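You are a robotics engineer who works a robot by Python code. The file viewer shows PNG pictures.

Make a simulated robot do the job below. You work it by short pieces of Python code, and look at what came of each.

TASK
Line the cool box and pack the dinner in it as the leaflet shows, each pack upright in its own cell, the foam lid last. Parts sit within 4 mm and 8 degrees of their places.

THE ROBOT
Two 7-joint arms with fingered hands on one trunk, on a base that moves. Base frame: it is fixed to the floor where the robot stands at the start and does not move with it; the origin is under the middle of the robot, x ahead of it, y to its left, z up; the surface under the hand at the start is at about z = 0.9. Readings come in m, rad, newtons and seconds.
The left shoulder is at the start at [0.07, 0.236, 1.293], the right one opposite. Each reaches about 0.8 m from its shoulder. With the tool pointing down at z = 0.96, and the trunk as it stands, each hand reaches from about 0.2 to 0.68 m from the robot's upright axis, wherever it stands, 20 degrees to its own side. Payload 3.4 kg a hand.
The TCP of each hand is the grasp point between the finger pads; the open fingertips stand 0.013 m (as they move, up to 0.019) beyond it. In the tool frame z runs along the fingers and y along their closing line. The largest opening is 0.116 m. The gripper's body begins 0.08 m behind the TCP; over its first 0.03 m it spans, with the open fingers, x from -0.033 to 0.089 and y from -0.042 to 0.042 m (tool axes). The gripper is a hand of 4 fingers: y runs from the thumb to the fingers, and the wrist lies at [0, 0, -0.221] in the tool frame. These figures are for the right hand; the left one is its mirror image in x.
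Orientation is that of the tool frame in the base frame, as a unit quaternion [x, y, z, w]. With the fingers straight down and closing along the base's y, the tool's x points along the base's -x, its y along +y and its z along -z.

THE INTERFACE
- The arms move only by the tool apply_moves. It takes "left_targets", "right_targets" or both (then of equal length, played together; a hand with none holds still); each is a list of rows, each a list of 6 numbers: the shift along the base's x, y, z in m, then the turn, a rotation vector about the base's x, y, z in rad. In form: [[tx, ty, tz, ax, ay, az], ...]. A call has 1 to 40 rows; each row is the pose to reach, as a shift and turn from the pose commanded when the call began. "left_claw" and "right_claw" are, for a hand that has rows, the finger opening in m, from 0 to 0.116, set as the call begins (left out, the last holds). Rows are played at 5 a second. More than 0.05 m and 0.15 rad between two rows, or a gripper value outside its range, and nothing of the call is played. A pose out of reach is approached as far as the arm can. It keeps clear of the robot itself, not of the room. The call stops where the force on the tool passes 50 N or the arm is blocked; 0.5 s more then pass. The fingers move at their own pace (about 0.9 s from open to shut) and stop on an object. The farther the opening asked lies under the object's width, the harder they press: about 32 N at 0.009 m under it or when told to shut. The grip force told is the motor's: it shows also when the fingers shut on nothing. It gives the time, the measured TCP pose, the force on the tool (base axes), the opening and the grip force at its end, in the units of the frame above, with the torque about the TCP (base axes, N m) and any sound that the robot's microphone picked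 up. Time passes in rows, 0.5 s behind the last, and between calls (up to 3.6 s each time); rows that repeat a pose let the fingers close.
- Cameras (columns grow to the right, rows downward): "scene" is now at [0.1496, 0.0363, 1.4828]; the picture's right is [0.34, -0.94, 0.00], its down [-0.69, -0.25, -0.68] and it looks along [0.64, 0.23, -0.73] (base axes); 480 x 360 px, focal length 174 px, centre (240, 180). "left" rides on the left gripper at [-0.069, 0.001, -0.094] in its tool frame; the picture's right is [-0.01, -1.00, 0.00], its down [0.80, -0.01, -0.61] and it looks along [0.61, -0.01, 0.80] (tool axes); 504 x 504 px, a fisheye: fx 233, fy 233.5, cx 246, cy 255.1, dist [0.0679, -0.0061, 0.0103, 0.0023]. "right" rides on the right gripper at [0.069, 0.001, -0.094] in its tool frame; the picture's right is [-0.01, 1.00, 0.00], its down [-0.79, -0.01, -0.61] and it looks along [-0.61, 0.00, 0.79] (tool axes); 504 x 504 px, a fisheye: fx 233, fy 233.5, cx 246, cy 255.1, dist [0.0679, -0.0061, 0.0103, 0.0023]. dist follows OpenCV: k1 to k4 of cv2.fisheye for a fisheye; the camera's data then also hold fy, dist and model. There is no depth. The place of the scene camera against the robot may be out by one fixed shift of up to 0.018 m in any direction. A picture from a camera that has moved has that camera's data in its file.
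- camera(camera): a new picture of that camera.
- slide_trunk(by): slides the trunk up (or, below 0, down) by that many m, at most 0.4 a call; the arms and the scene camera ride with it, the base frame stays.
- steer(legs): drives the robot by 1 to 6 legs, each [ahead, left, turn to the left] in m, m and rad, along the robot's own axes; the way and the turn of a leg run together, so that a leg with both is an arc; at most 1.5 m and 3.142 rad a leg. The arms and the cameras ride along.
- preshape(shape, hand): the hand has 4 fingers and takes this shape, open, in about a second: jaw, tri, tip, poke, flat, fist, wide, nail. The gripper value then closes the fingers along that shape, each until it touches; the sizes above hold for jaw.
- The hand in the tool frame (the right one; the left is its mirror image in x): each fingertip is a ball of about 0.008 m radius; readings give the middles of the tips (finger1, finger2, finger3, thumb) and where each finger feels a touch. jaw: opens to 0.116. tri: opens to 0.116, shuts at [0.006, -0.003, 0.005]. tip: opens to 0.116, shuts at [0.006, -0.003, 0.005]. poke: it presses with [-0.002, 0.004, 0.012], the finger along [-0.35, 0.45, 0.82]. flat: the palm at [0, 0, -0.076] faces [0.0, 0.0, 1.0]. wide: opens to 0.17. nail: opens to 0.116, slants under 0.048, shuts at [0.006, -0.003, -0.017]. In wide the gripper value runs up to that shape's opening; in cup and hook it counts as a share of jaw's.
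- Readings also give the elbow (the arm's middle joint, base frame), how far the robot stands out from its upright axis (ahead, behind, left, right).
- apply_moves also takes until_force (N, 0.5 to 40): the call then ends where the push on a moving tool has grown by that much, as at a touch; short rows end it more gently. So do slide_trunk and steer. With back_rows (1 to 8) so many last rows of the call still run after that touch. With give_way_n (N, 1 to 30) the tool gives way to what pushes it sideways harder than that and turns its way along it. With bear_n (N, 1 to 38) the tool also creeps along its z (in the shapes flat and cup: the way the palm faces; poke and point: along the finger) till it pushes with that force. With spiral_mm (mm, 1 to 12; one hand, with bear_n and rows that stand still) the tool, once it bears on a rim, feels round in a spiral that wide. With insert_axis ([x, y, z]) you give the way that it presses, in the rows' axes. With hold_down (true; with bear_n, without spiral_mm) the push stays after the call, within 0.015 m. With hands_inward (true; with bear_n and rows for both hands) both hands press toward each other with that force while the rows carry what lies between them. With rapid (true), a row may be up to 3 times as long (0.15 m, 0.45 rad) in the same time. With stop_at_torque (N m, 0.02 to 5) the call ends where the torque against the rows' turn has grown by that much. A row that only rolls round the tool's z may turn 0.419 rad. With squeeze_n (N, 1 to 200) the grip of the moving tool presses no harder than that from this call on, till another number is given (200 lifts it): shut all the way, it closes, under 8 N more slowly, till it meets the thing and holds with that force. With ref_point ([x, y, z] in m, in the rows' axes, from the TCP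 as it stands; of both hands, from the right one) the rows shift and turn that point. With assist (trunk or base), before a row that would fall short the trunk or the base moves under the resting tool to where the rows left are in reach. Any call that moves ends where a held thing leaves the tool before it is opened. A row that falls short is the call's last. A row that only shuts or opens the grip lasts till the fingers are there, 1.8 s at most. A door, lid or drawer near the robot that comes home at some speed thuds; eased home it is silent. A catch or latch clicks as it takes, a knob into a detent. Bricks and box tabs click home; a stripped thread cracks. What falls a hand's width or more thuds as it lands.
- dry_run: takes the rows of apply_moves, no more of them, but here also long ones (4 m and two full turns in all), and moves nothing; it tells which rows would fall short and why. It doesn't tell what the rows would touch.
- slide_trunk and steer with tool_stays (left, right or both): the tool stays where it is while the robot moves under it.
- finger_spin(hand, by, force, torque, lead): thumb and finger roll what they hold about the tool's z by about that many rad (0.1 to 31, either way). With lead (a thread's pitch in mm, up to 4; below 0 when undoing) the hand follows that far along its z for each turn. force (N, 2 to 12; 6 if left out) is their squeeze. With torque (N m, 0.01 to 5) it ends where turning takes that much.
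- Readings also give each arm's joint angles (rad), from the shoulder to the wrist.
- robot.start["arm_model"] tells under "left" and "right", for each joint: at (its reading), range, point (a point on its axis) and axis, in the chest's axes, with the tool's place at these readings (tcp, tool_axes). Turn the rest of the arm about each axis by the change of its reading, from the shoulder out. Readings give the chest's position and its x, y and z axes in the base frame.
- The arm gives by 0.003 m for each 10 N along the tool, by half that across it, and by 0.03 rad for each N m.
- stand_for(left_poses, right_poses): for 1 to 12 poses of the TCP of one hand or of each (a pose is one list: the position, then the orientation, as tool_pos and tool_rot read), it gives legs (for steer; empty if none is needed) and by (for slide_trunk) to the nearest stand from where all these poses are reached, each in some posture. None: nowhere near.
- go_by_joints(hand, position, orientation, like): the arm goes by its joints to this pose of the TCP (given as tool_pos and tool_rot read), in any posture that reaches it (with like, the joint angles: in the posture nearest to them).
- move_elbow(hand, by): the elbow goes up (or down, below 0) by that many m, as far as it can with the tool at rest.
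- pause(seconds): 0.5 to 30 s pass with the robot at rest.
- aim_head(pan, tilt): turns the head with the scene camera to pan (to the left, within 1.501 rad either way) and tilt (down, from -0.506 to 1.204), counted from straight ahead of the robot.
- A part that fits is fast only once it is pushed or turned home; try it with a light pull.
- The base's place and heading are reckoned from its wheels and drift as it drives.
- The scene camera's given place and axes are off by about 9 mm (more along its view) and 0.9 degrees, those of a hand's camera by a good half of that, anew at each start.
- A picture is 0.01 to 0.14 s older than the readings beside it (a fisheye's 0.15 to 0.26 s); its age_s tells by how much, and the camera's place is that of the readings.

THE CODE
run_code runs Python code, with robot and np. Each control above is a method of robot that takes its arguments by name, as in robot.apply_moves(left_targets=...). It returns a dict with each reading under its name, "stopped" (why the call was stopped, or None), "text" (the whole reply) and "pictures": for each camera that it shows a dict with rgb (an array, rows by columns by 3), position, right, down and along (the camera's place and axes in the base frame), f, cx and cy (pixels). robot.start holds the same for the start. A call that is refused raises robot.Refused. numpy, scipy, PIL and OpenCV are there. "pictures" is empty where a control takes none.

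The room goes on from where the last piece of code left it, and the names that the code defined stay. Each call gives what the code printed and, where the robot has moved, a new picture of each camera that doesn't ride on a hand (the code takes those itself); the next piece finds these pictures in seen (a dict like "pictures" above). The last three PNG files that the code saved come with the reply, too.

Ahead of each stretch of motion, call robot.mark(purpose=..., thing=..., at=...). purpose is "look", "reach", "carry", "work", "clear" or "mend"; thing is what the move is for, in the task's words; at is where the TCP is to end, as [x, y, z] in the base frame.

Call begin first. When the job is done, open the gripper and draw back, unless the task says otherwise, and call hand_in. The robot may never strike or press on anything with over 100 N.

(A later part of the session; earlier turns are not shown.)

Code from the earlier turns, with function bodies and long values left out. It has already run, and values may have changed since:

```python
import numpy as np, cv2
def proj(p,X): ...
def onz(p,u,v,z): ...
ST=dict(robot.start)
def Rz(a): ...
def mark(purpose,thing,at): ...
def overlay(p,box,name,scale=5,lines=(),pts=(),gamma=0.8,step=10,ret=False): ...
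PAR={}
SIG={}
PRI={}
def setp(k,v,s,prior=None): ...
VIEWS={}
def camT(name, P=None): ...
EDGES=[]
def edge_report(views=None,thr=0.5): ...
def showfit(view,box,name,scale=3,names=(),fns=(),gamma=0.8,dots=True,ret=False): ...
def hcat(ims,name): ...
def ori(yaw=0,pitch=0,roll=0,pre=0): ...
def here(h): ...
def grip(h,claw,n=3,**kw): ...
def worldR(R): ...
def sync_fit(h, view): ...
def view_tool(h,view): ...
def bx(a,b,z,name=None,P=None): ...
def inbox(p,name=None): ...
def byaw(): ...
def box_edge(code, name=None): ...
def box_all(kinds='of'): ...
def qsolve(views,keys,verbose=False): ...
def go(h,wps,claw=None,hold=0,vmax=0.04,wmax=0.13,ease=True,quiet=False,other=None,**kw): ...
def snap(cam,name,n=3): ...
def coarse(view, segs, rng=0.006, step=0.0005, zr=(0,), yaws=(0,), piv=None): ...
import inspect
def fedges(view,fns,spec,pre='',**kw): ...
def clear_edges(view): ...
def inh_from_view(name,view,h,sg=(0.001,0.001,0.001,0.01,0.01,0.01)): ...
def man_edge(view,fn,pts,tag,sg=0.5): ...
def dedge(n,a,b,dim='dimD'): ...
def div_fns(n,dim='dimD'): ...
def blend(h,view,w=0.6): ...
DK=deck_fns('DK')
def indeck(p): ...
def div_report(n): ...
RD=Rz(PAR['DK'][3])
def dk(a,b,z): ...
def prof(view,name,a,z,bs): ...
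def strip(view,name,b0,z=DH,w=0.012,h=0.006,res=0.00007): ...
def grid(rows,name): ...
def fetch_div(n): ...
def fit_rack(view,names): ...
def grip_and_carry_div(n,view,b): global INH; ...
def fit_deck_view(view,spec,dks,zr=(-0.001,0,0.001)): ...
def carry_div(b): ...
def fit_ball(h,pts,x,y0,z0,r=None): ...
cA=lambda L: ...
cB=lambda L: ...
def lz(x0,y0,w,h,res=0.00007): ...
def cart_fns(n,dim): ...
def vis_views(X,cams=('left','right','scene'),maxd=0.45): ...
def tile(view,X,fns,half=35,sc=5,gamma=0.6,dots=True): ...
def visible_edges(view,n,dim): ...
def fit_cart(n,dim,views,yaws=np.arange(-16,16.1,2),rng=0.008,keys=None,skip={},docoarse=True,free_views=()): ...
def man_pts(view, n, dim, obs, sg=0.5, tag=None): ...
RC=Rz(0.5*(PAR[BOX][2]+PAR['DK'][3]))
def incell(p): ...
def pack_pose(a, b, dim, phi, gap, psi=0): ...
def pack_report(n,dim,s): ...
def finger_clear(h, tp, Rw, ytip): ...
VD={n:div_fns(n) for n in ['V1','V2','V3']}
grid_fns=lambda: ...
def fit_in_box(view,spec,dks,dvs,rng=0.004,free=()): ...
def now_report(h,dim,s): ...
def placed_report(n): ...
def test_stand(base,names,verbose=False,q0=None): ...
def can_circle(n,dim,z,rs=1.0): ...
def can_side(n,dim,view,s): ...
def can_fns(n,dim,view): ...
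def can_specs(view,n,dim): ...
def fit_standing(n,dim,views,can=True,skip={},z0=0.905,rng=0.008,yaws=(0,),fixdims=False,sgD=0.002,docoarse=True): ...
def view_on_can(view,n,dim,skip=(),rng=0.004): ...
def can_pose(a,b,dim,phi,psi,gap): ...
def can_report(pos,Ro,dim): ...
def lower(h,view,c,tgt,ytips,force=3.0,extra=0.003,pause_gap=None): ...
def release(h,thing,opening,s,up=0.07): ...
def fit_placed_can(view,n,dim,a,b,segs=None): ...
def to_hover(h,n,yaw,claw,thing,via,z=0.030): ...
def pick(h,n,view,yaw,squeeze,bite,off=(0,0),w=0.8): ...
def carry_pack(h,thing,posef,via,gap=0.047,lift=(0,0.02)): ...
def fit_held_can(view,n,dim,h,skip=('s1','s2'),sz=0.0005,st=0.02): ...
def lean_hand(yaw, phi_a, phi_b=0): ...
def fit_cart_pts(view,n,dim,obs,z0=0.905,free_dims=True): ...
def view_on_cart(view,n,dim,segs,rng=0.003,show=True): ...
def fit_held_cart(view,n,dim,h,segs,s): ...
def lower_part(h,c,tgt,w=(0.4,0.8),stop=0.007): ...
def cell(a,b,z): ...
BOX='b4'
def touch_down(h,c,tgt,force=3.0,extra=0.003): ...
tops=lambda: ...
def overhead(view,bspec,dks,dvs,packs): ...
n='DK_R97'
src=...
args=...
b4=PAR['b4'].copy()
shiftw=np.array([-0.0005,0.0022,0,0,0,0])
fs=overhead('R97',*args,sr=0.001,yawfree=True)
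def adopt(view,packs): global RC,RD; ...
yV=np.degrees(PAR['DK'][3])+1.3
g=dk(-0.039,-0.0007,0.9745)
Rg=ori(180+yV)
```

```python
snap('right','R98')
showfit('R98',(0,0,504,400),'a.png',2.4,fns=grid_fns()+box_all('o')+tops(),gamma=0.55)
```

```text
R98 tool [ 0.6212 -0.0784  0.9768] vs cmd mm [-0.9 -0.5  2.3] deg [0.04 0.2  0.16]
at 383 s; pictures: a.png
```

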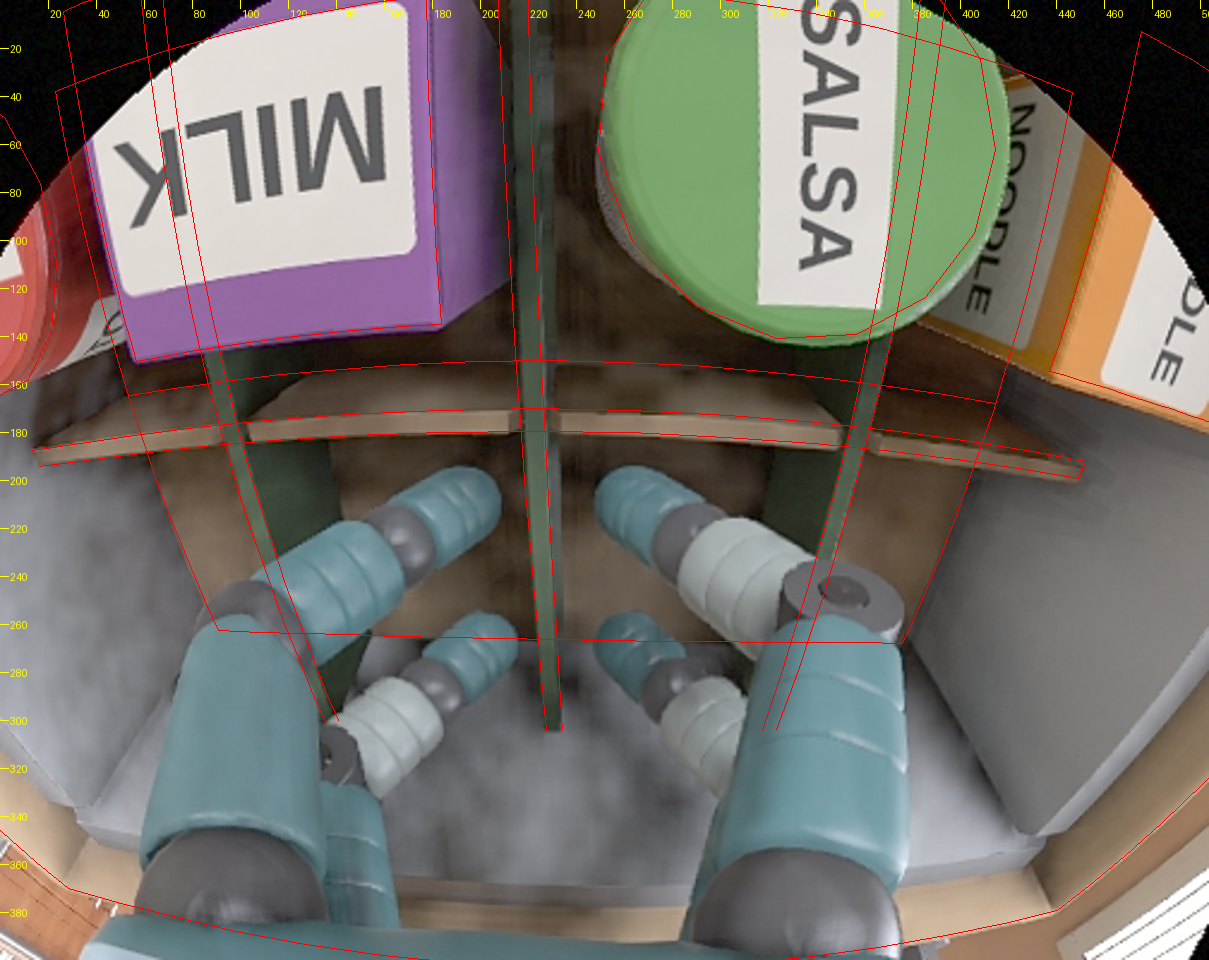

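```python
import inspect
print('box',PAR[BOX].round(4),np.degrees(PAR[BOX][2]))
print('DK',PAR['DK'].round(4),np.degrees(PAR['DK'][3]),'inbox',(1000*inbox(PAR['DK'][:3])).round(1))
for k in ('V1','V2','V3'): print(k,(1000*indeck(PAR[k][:3])).round(1),np.degrees(PAR[k][3]))
print('here',here('right'), indeck(here('right')[0]))
print(args)
print([k for k in PAR.keys() if k.startswith('d_') or k.startswith('DK') or k in('VD','dk')])
print(ST['right_fingertips'])
p=snap('right','R99')
```

```text
box [ 0.6637 -0.0779  0.0561] 3.2149382748040187
DK [ 0.661  -0.075   0.9424  0.0568  0.      0.    ] 3.2557705422047998 inbox [ -2.5   3.1 942.4]
V1 [-0.  58.1 36.2] 3.334831610124377
V2 [-0.   0.4 36.2] 5.117517367596572
V3 [ -0.  -57.7  36.2] 3.483508993618029
here (array([ 0.62210652, -0.07789088,  0.9745    ]), Rotation.from_matrix(array([[ 0.89692697,  0.44217872, -0.        ],
                            [ 0.44217872, -0.89692697,  0.        ],
                            [ 0.        , -0.        , -1.        ]]))) [-0.039      -0.0007      0.03207289]
([('Fo', 0.05, 0.5), ('Fo', 0.5, 0.95), ('Ro', 0.3, 0.95), ('Lo', 0.3, 0.95), ('No', 0.03, 0.2), ('No', 0.35, 0.68)], [('sN', 0.02, 0.22), ('sN', 0.29, 0.47), ('sN', 0.53, 0.7), ('sN', 0.79, 0.98), ('N', 0.3, 0.46), ('N', 0.54, 0.7), ('eL', 0.1, 0.9), ('eR', 0.1, 0.9)], [('V2L', 0.42, 0.58), ('V2R', 0.42, 0.58), ('V1L', 0.47, 0.58), ('V1R', 0.5, 0.58), ('V3R', 0.47, 0.6)], [('Pred', 'd_red', 1), ('Pmilk', 'dMilk', 0), ('Pgreen', 'd_green', 1), ('Porange', 'd_orange', 0)])
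['DK', 'd_red', 'd_green', 'd_black', 'd_orange', 'DK_R97']
[[0.0192, 0.0169, 0.005], [-0.0198, 0.0169, 0.0048], [-0.0193, -0.0175, 0.0046], [0.0191, -0.0177, 0.0055]]
R99 tool [ 0.6212 -0.0784  0.9768] vs cmd mm [-0.9 -0.5  2.3] deg [0.04 0.2  0.16]
at 383 s; pictures: none, as the robot has not moved
```

```python
p,R=here('right')
mark('mend','deck',p)
r=go('right',[(p+RD.apply([0,0.0010,0]),R)],claw=0.0,hold=5,squeeze_n=10)
print(ST['right_touch'],ST['right_fingertips'])
snap('right','R100')
```

```text
right err mm [-0.7 -0.1  1.4] deg [0.02 0.11 0.11]
t 384.9 stopped: no
right T [ 0.6214 -0.077   0.9759] F [ 0.1  1.  -0.2] M [ 0.02 -0.01  0.  ] open 0.0009 grip 10.2 q [ 1.31  0.58 -1.4   1.54 -1.78  1.59  0.07]
[[0.0193, 0.0034, 0.0041], [-0.0184, 0.0021, 0.0047], [-0.019, -0.0026, 0.0038], [0.0189, -0.0007, 0.004]] [[0.0192, 0.0082, 0.0037], [-0.0191, 0.008, 0.004], [-0.0186, -0.007, 0.0043], [0.0191, -0.0074, 0.0043]]
R100 tool [ 0.622  -0.0761  0.9753] vs cmd mm [-0.   0.8  0.8] deg [0.07 0.1  0.01]
at 385 s; pictures: scene
```

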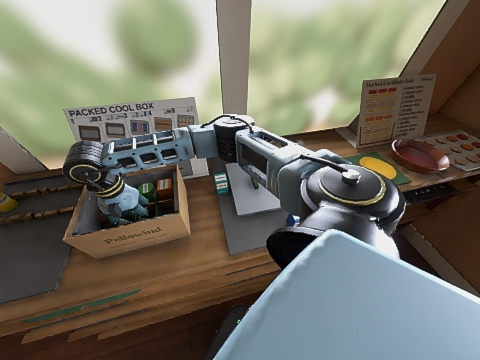

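```python
p,R=here('right'); d=RD.apply([0.0027,-0.0019,0])
mark('mend','deck',p+d)
r=go('right',[(p+d,R,0.0008)],hold=2)
print(ST['right_touch'])
snap('right','R101')
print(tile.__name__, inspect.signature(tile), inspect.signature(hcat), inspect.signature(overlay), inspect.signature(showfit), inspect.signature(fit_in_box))
```

```text
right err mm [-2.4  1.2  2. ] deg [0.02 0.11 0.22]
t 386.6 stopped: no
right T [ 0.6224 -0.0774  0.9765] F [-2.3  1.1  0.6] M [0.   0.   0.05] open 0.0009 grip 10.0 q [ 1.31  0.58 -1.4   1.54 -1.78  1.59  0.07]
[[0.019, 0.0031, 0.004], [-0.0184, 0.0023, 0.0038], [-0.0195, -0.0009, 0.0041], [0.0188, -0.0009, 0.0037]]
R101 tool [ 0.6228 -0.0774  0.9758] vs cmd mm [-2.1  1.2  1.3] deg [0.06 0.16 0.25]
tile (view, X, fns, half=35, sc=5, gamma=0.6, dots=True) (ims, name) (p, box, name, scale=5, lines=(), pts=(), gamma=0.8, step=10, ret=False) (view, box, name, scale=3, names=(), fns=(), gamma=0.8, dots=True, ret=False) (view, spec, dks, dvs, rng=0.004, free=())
at 387 s; pictures: scene
```

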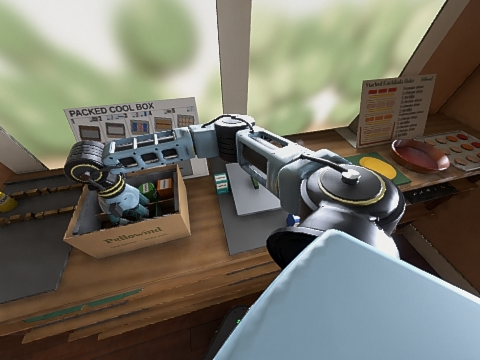

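```python
from PIL import Image
print(type(VIEWS['R100']), VIEWS['R100'].keys() if isinstance(VIEWS['R100'],dict) else '')
def getimg(v):
    V=VIEWS[v]; p=V['p'] if 'p' in V else V
    return np.asarray(p['rgb'],float)
a=getimg('R100'); b=getimg('R101')
def g8(x,gm=0.6): return (255*(np.clip(x,0,255)/255)**gm).astype(np.uint8)
Image.fromarray(np.concatenate([g8(a),g8(b)],1)).resize((2016,1008),Image.BICUBIC).save('cmp.png')
```

```text
<class 'dict'> dict_keys(['p', 'cam', 'st'])
at 387 s; pictures: none, as the robot has not moved
```

```python
import os; print(os.getcwd(), os.path.exists('cmp.png'))
im=Image.fromarray(np.concatenate([g8(a),g8(b)],1)).resize((1512,756),Image.BICUBIC); im.save('cmp1.png')
```

```text
/workdir/runs/start0 True
at 387 s; pictures: cmp1.png
```

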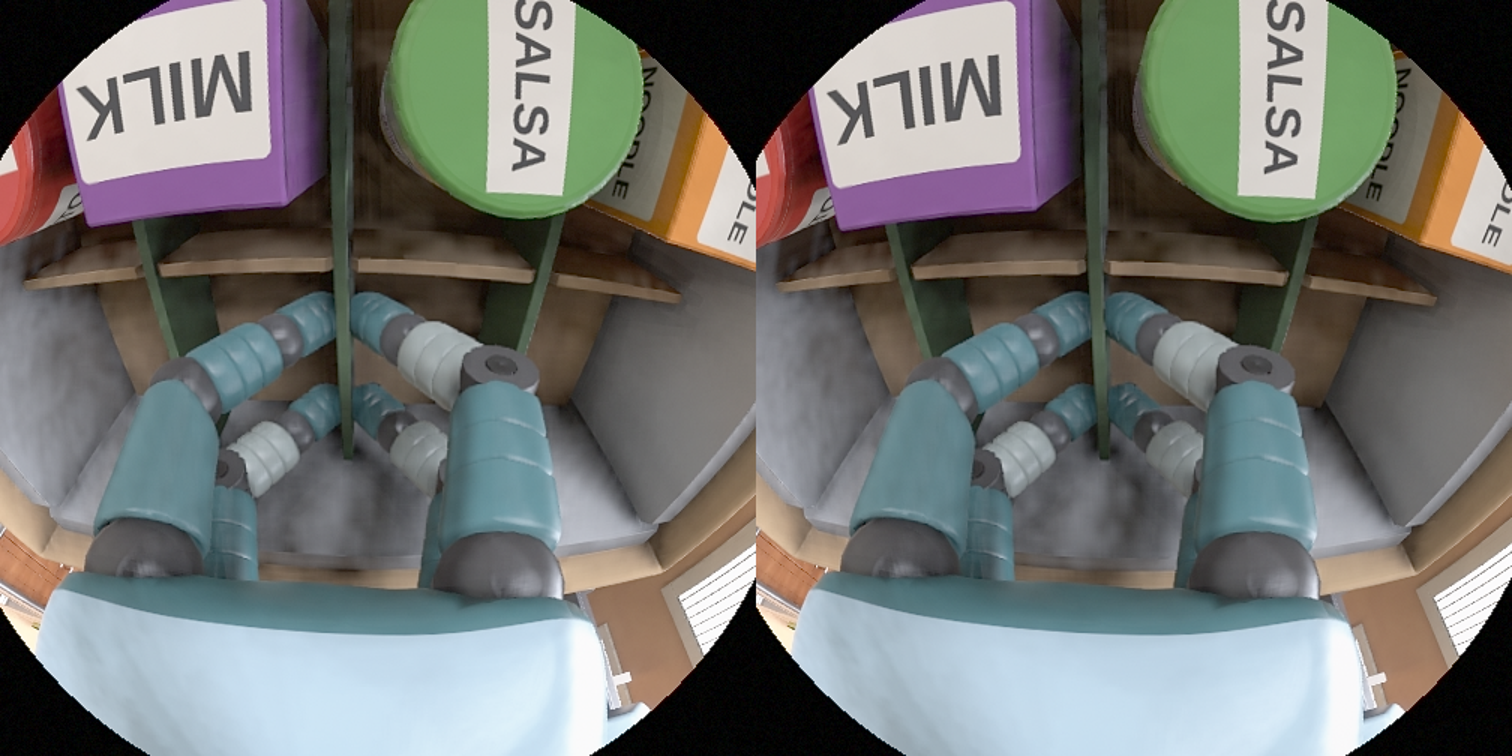

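```python
import cv2
def flow(v1,v2,pts,half=14):
    a=getimg(v1).mean(2).astype(np.float32); b=getimg(v2).mean(2).astype(np.float32)
    a8=g8(a); b8=g8(b)
    p0=np.array(list(pts.values()),np.float32).reshape(-1,1,2)
    p1,st,er=cv2.calcOpticalFlowPyrLK(a8,b8,p0,None,winSize=(2*half+1,2*half+1),maxLevel=2)
    for k,x,y,s in zip(pts,p0[:,0],p1[:,0],st[:,0]): print(k,x,(y-x).round(2),s)
FP={'milk corner':(190,134),'milk K':(65,70),'salsa A':(352,105),'spine L end':(18,188),'spine R end':(452,196),'deck FR corner':(380,268),'foam FL':(38,340),'foam FR':(440,350),'foam back R':(420,158),'rim FR':(455,375),'rim FL':(25,355),'V3 slot':(358,182),'V1 slot':(100,178),'V2 end':(232,304),'knuckle':(335,245)}
flow('R100','R101',FP)
print(); flow('R99','R100',FP)
```

```text
milk corner [190. 134.] [-4.13  2.8 ] 1
milk K [65. 70.] [-3.74  2.82] 1
salsa A [352. 105.] [-2.64  1.92] 1
spine L end [ 18. 188.] [-1.51  1.54] 1
spine R end [452. 196.] [2.53 2.  ] 1
deck FR corner [380. 268.] [-1.28  1.09] 1
foam FL [ 38. 340.] [-1.24  0.61] 1
foam FR [440. 350.] [-1.93  1.72] 1
foam back R [420. 158.] [-0.92  1.75] 1
rim FR [455. 375.] [-1.49  1.22] 1
rim FL [ 25. 355.] [-1.18  0.52] 1
V3 slot [358. 182.] [-1.85  1.58] 1
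V1 slot [100. 178.] [-2.1   1.62] 1
V2 end [232. 304.] [0.01 0.13] 1
knuckle [335. 245.] [-0.33  0.03] 1

milk corner [190. 134.] [ 6.71 -0.14] 1
milk K [65. 70.] [ 4.34 -1.73] 1
salsa A [352. 105.] [8.38 1.44] 1
spine L end [ 18. 188.] [1.5  0.25] 1
spine R end [452. 196.] [3.93 1.52] 1
deck FR corner [380. 268.] [-15.33  -5.47] 1
foam FL [ 38. 340.] [1.72 1.49] 1
foam FR [440. 350.] [3.02 0.71] 1
foam back R [420. 158.] [4.16 1.14] 1
rim FR [455. 375.] [ 5.35 -2.96] 1
rim FL [ 25. 355.] [1.57 1.49] 1
V3 slot [358. 182.] [4.88 1.33] 1
V1 slot [100. 178.] [2.74 0.37] 1
V2 end [232. 304.] [-5.64  4.33] 1
knuckle [335. 245.] [-17.55  -2.33] 1
at 387 s; pictures: none, as the robot has not moved
```

```python
p,R=here('right'); d=RD.apply([0.0028,-0.0012,0])
mark('mend','deck',p+d)
r=go('right',[(p+d,R,0.0008)],hold=1)
print(ST['right_touch'])
snap('right','R102')
flow('R100','R102',FP)
```

```text
right err mm [-1.9  0.7  1.6] deg [0.03 0.23 0.22]
t 388.0 stopped: no
right T [ 0.6258 -0.0789  0.9761] F [-2.1  0.3  0.7] M [-0.    0.04  0.03] open 0.0009 grip 9.7 q [ 1.31  0.59 -1.4   1.54 -1.78  1.58  0.06]
[[0.0188, 0.003, 0.0038], [-0.0188, 0.0022, 0.0041], [-0.0184, -0.002, 0.0039], [0.0182, -0.0007, 0.0032]]
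R102 tool [ 0.6264 -0.0791  0.9759] vs cmd mm [-1.3  0.5  1.4] deg [0.13 0.2  0.15]
milk corner [190. 134.] [-5.19  4.28] 1
milk K [65. 70.] [-4.92  8.01] 1
salsa A [352. 105.] [-4.62 -0.56] 1
spine L end [ 18. 188.] [-0.56  6.18] 1
spine R end [452. 196.] [ 1.09 -2.01] 1
deck FR corner [380. 268.] [-5.23  2.21] 1
foam FL [ 38. 340.] [-0.44  2.71] 1
foam FR [440. 350.] [-7.31  4.21] 1
foam back R [420. 158.] [-1.47 -2.53] 1
rim FR [455. 375.] [-6.84  4.06] 1
rim FL [ 25. 355.] [-0.46  1.89] 1
V3 slot [358. 182.] [-1.07 -0.88] 1
V1 slot [100. 178.] [-0.78  4.37] 1
V2 end [232. 304.] [-2.93  0.49] 1
knuckle [335. 245.] [-0.27  0.01] 1
at 388 s; pictures: scene
```

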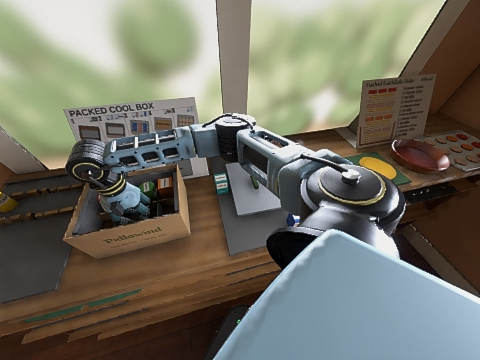

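```python
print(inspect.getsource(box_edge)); print(DK.keys(), VD['V2'].keys())
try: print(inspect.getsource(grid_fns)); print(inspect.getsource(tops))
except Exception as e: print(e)
print(PAR['v_R100'],SIG['v_R100'], PAR['v_R98'] if 'v_R98' in PAR else '')
ims=[showfit(v,(0,0,504,420),'x',scale=1.6,fns=grid_fns()+box_all+tops(),gamma=0.6,dots=False,ret=True) for v in ('R100','R102')]
hcat(ims,'cmp2.png')
```

```text
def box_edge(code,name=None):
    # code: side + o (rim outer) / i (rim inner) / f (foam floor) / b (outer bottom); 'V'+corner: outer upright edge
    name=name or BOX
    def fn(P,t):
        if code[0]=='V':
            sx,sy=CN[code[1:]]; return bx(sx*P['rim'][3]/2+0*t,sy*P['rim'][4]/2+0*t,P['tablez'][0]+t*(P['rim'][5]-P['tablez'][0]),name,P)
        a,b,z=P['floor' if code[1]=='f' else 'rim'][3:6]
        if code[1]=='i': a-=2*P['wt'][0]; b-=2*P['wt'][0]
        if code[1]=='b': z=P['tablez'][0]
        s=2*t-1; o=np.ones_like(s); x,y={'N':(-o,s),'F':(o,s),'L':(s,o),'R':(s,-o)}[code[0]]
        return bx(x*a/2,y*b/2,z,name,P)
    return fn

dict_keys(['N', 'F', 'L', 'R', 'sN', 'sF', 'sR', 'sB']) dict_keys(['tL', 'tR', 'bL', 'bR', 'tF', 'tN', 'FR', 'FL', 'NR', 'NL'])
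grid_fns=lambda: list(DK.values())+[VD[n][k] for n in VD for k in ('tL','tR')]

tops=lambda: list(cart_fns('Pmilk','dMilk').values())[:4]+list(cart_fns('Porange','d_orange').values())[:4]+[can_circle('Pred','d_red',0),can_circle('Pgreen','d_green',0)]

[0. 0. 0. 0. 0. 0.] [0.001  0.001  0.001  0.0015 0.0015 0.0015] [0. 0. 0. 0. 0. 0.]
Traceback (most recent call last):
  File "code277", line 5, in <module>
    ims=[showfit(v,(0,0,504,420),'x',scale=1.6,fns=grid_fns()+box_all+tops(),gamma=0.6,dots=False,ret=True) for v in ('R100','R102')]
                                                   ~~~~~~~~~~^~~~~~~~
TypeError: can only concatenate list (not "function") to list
at 388 s; pictures: none, as the robot has not moved
```

```python
ims=[showfit(v,(0,0,504,420),'x',scale=1.6,fns=grid_fns()+box_all()+tops(),gamma=0.6,dots=False,ret=True) for v in ('R100','R102')]
hcat(ims,'cmp2.png')
```

```text
at 388 s; pictures: cmp2.png
```

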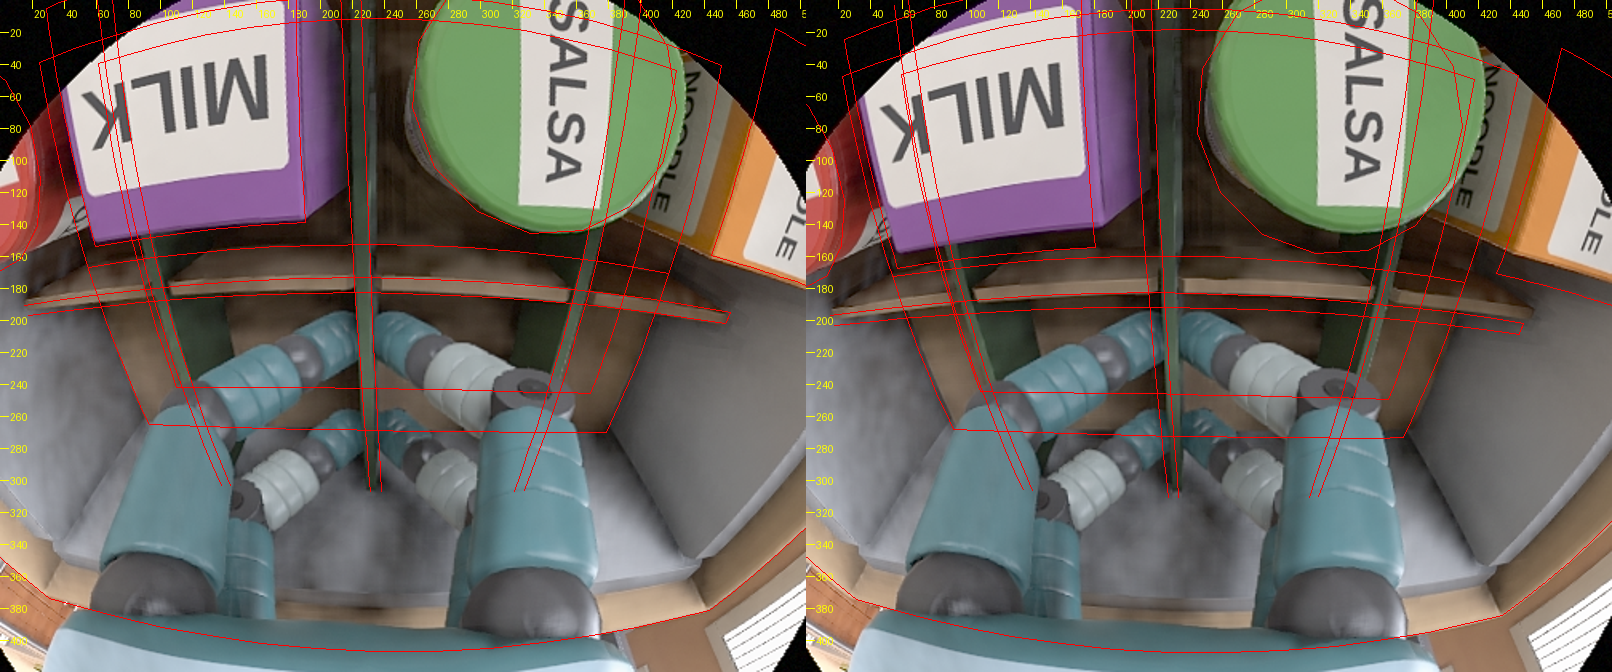

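```python
def fit_deck_low(view,dks,rng=0.005):
    saved={k:(PAR[k].copy(),SIG[k].copy(),PRI[k].copy()) for k in ['DK']}
    segs=[(DK[s],a,b) for s,a,b in dks]
    d,yw=coarse(view,segs,rng=rng,yaws=np.radians(np.arange(-3,3.1,0.5)),piv=PAR['DK'][:3])
    x=PAR['DK'].copy(); x[:3]+=d; x[3]+=yw
    setp('DK',x,[0.005,0.005,0.0003,0.05,0.002,0.002])
    for it in range(2):
        fedges(view,DK,dks,'DK',rng=2.0,ming=1.0); qsolve([view],['DK'])
    edge_report([view])
    out=PAR['DK'].copy(); print(view,'deck in box',(1000*inbox(out[:3])).round(1),'yaw',np.degrees(out[3]-PAR[BOX][2]).round(2),'v',(1000*PAR['v_'+view]).round(1))
    im=showfit(view,(0,120,504,420),'x',scale=3,fns=list(DK.values()),gamma=0.6,ret=True)
    for k,(a,b,c) in saved.items(): PAR[k]=a; SIG[k]=b; PRI[k]=c
    return out,im
dks=[('sN',0.03,0.2),('sF',0.03,0.2),('sN',0.29,0.46),('sF',0.29,0.46),('sN',0.54,0.7),('sF',0.54,0.7),('sN',0.8,0.97),('sF',0.8,0.97),('R',0.03,0.4),('L',0.03,0.5),('N',0.01,0.08),('N',0.93,0.99)]
o1,i1=fit_deck_low('R100',dks); o2,i2=fit_deck_low('R102',dks)
o=Image.new('RGB',(i1.width,2*i1.height)); o.paste(i1,(0,0)); o.paste(i2,(0,i1.height)); o.resize((1260,1500)).save('cmp3.png')
```

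```text
R100 DKR8 18 0.06 0.9
R100 DKL9 19 -0.35 1.13
R100 DKN11 3 0.54 0.32
R100 deck in box [ -2.2   6.7 942.3] yaw -0.6 v [-0.   0.7 -0.9  0.1  0.2  0.1]
R102 deck in box [  1.3   1.2 942.4] yaw 0.83 v [-0.  -0.   0.   0.1  0.   0. ]
at 388 s; pictures: cmp3.png
```

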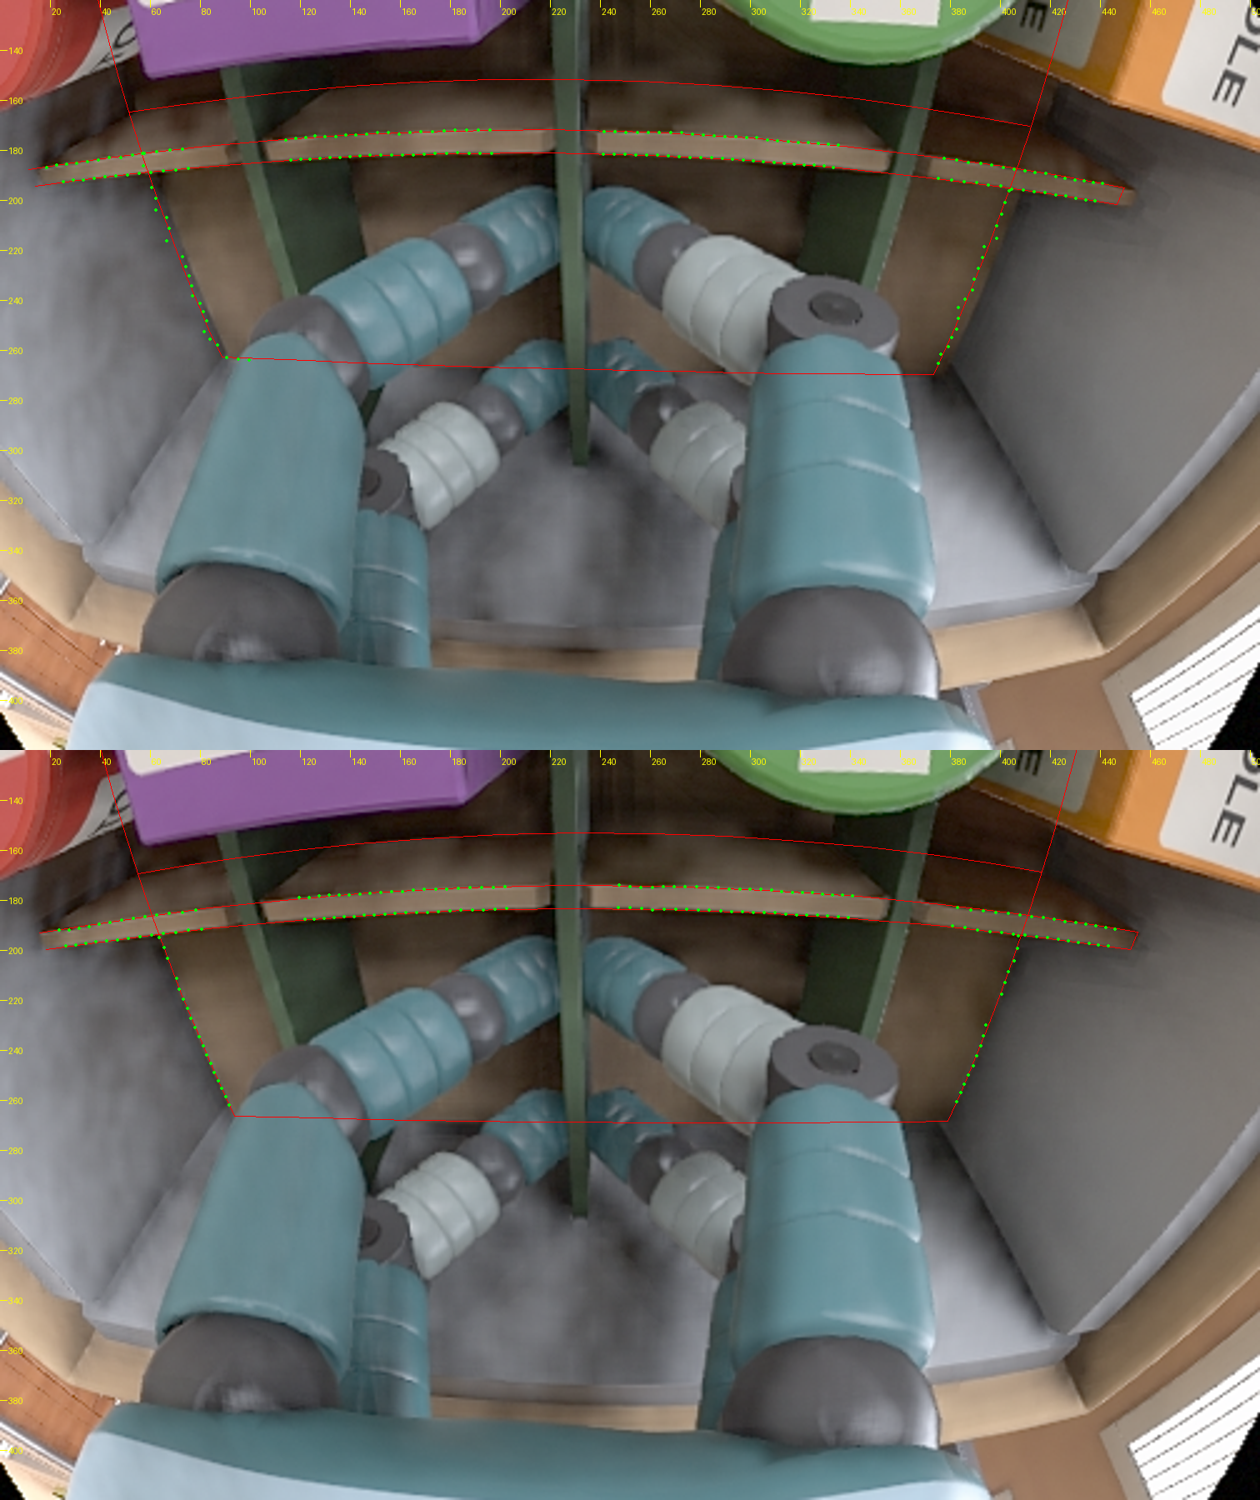

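```python
def fit_deck_low2(view,dks,x0):
    saved={k:(PAR[k].copy(),SIG[k].copy(),PRI[k].copy()) for k in ['DK']}
    EDGES[:]=[e for e in EDGES if e['view']!=view]; PAR['v_'+view][:]=0
    setp('DK',x0,[0.005,0.005,0.0003,0.05,0.002,0.002])
    for it in range(3):
        fedges(view,DK,dks,'DK',rng=2.0,ming=1.0); qsolve([view],['DK'])
    edge_report([view])
    out=PAR['DK'].copy(); print(view,'deck in box',(1000*inbox(out[:3])).round(1),'yaw',np.degrees(out[3]-PAR[BOX][2]).round(2),'v',(1000*PAR['v_'+view]).round(1))
    for k,(a,b,c) in saved.items(): PAR[k]=a; SIG[k]=b; PRI[k]=c
    EDGES[:]=[e for e in EDGES if e['view']!=view]
    return out
o0=fit_deck_low2('R99',dks,PAR['DK']); o1=fit_deck_low2('R100',dks,PAR['DK']); o1b=fit_deck_low2('R101',dks,PAR['DK']); o2=fit_deck_low2('R102',dks,o2)
# box corners: predicted vs tracked
for nm,px,z in [('rim FR',(455,375),1.033),('foam FR',(440,350),1.0205),('foam FL',(38,340),1.0205)]:
    X=onz(camT('R100'),np.array(px,float),z); print(nm,(proj(camT('R102'),X)-px).round(2))
```

```text
R99 DKN10 3 -0.99 1.25
R99 deck in box [ -3.    3.  942.4] yaw -0.45 v [-0.  -0.  -0.   0.   0.1  0.1]
R100 deck in box [ -2.1   3.2 942.4] yaw -0.6 v [ 0.   0.4 -0.5  0.   0.   0. ]
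R101 deck in box [ -2.    2.9 942.4] yaw -0.41 v [-0.  -0.1  0.2  0.2  0.1  0.1]
R102 deck in box [  1.3   1.2 942.4] yaw 0.83 v [-0.   0.  -0.   0.1  0.   0. ]
Traceback (most recent call last):
  File "code280", line 15, in <module>
    X=onz(camT('R100'),np.array(px,float),z); print(nm,(proj(camT('R102'),X)-px).round(2))
TypeError: onz() missing 1 required positional argument: 'z'
at 388 s; pictures: none, as the robot has not moved
```

```python
p,R=here('right'); d=RD.apply([-0.0043,0.0022,0])
mark('mend','deck',p+d)
r=go('right',[(p+d,R,0.0011)],hold=1)
print(ST['right_touch'])
snap('right','R103')
x=o2.copy(); o3=fit_deck_low2('R103',dks,x)
flow('R102','R103',FP)
```

```text
right err mm [-0.4  0.7  2.5] deg [ 0.15  0.21 -0.  ]
t 389.4 stopped: no
right T [ 0.6229 -0.077   0.977 ] F [ 1.  -0.6  0.2] M [-0.   -0.03 -0.01] open 0.0008 grip 10.3 q [ 1.31  0.58 -1.4   1.54 -1.78  1.59  0.07]
[[0.0185, 0.0026, 0.0038], [-0.0186, 0.0016, 0.0037], [-0.0193, -0.0012, 0.0045], [0.0192, -0.0019, 0.0035]]
R103 tool [ 0.6235 -0.0768  0.9763] vs cmd mm [0.2 0.9 1.8] deg [-0.01  0.1  -0.03]
R103 DKsN0 11 -0.89 0.73
R103 DKsF1 10 0.5 0.76
R103 DKsN2 19 -0.57 1.18
R103 DKsF5 9 -0.2 1.39
R103 DKL9 21 0.16 0.69
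R103 DKN10 3 -1.55 0.36
R103 DKN11 3 -0.03 0.67
R103 deck in box [  1.3   2.1 942.5] yaw 1.27 v [ 0.  -0.4  0.5 -0.5  0.6  0.5]
milk corner [190. 134.] [ 5.43 -5.07] 1
milk K [65. 70.] [ 3.5  -7.11] 1
salsa A [352. 105.] [ 6.1  -3.35] 1
spine L end [ 18. 188.] [ 1.35 -3.73] 1
spine R end [452. 196.] [ 1.84 -1.47] 1
deck FR corner [380. 268.] [ 3.18 -0.85] 1
foam FL [ 38. 340.] [ 0.86 -0.58] 1
foam FR [440. 350.] [ 4.77 -1.87] 1
foam back R [420. 158.] [ 2.67 -2.  ] 1
rim FR [455. 375.] [ 5.53 -3.04] 1
rim FL [ 25. 355.] [ 0.71 -0.28] 1
V3 slot [358. 182.] [ 3.13 -1.77] 1
V1 slot [100. 178.] [ 1.44 -3.29] 1
V2 end [232. 304.] [-0.28 -1.79] 1
knuckle [335. 245.] [ 0.3  -0.03] 1
at 389 s; pictures: scene
```

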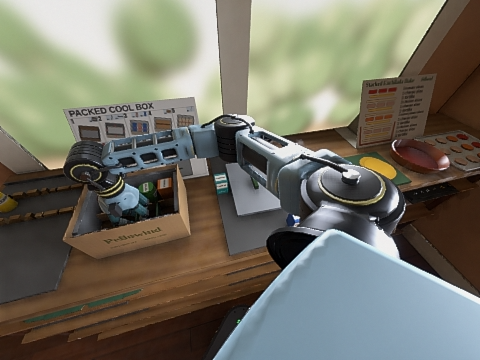

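```python
def track_rigid(v1,v2,groups,half=12):
    a8=g8(getimg(v1).mean(2)); b8=g8(getimg(v2).mean(2)); X1=[];X2=[]
    for z,poly in groups:
        m=np.zeros(a8.shape,np.uint8); cv2.fillPoly(m,[np.array(poly,np.int32)],255)
        p0=cv2.goodFeaturesToTrack(a8,25,0.05,6,mask=m)
        p1,st,er=cv2.calcOpticalFlowPyrLK(a8,b8,p0,None,winSize=(2*half+1,2*half+1),maxLevel=2)
        for x,y,s in zip(p0[:,0],p1[:,0],st[:,0]):
            if s: X1.append(onz_(v1,x+0.5,z)); X2.append(onz_(v2,y+0.5,z))
    X1=np.array(X1)[:,:2]; X2=np.array(X2)[:,:2]; c=PAR['DK'][:2]
    from scipy.optimize import least_squares
    def res(x): 
        d=X1-c; return ((X1+x[:2]+x[2]*np.stack([-d[:,1],d[:,0]],1))-X2).ravel()*1000
    s=least_squares(res,np.zeros(3),loss='soft_l1',f_scale=0.2,x_scale=[1e-3,1e-3,1e-2])
    print(v1,'->',v2,'shift a,b mm',(1000*RD.inv().apply([s.x[0],s.x[1],0])[:2]).round(2),'yaw',np.degrees(s.x[2]).round(2),'rms',s.fun.std().round(2),len(X1))
    return s.x
```

```text
at 389 s; pictures: none, as the robot has not moved
```

```python
def onz_(v,px,z): return onz(camT(v),float(px[0]),float(px[1]),z)
G=[(1.0082,[(60,25),(175,25),(175,105),(62,115)]),(1.0035,[(322,15),(378,15),(372,130),(322,130)])]
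for a_,b_ in [('R99','R100'),('R100','R101'),('R100','R102'),('R102','R103'),('R100','R103'),('R99','R103')]: track_rigid(a_,b_,G)
```

```text
R99 -> R100 shift a,b mm [0.9  0.07] yaw -0.12 rms 0.18 47
R100 -> R101 shift a,b mm [ 0.12 -0.21] yaw 0.16 rms 0.14 47
R100 -> R102 shift a,b mm [ 3.49 -2.36] yaw 1.34 rms 0.17 47
R102 -> R103 shift a,b mm [-1.53  0.9 ] yaw -0.42 rms 0.17 48
R100 -> R103 shift a,b mm [ 1.94 -1.48] yaw 0.93 rms 0.11 47
R99 -> R103 shift a,b mm [ 2.84 -1.4 ] yaw 0.81 rms 0.17 47
at 389 s; pictures: none, as the robot has not moved
```

```python
print(view_tool('R97') if True else '')
p,R=here('right')
top=np.r_[p[:2]+RD.apply([0.012,0,0])[:2],1.078]
mark('clear','deck',top)
grip('right',0.014,n=2,quiet=True)
r=go('right',[(p+[0,0,0.018],R,0.006),(np.r_[p[:2],1.04],R,0.02),(top,R,0.025)],hold=1)
snap('right','R104')
```

```text
Traceback (most recent call last):
  File "code284", line 1, in <module>
    print(view_tool('R97') if True else '')
          ~~~~~~~~~^^^^^^^
TypeError: view_tool() missing 1 required positional argument: 'view'
at 389 s; pictures: none, as the robot has not moved
```

```python
vt=view_tool('right','R97'); print(vt[0], inbox(vt[0]))
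p,R=here('right')
top=np.r_[p[:2]+RD.apply([0.012,0,0])[:2],1.078]
print('top',top,inbox(top))
```

```text
[ 0.6663309  -0.07887733  1.07698526] [ 0.00258916 -0.00112849  1.07698526]
top [ 0.63527953 -0.07704137  1.078     ] [-0.02831038  0.002446    1.078     ]
at 389 s; pictures: none, as the robot has not moved
```

```python
top=bx(0.002,0.0,1.078)
mark('clear','deck',top)
grip('right',0.014,n=2,quiet=True)
r=go('right',[(p+[0,0,0.018],R,0.006),(np.r_[p[:2]+[0.004,0],1.04],R,0.02),(top,R,0.022)],hold=1)
snap('right','R104')
fs=overhead('R104',*args,sr=0.001,yawfree=True)
```

```text
right err mm [-2.   1.   0.6] deg [ 0.16  0.32 -0.  ]
t 392.9 stopped: no
right T [ 0.6636 -0.0768  1.0786] F [ 0.6 -0.4 -0.2] M [ 0.    0.01 -0.03] open 0.0157 grip 0.1 q [ 1.49  0.57 -1.31  1.41 -1.67  1.77 -0.05]
R104 tool [ 0.6646 -0.0758  1.0782] vs cmd mm [-1.1  1.9  0.2] deg [0.1  0.16 0.1 ]
n 180 median|r| 0.45 rms 0.64
R104 boxFo0 39 -0.32 0.72
R104 boxFo1 36 0.51 0.56
R104 boxLo3 40 0.51 0.39
R104 boxNo4 7 -0.05 0.76
R104 boxNo5 22 -0.82 0.4
v_R104 [ 0.6 -0.9  1.  -1.5  0.1  0.1] +- [2.6 2.  1.6 0.9 1.  1. ]
deck in box [  0.5   2.  941.7] yaw 0.01
Pred     in box [  43.    87.2 1003.1] in deck [42.6 85.2 61.4] 
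Pmilk    in box [  42.5   30.4 1007. ] in deck [42.  28.4 65.3] yaw 0.3
Pgreen   in box [  43.6  -30.8 1002.4] in deck [ 43.2 -32.7  60.7] 
Porange  in box [  43.7  -86.7 1008.6] in deck [ 43.2 -88.7  66.9] yaw -1.1
at 393 s; pictures: scene
```

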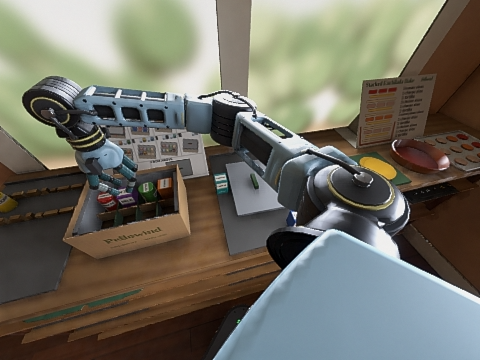

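```python
print(type(fs), len(fs) if hasattr(fs,'__len__') else '')
showfit('R104',(60,40,440,330),'ov104.png',scale=4,fns=fs,gamma=0.6)
```

```text
<class 'list'> 26
at 393 s; pictures: ov104.png
```

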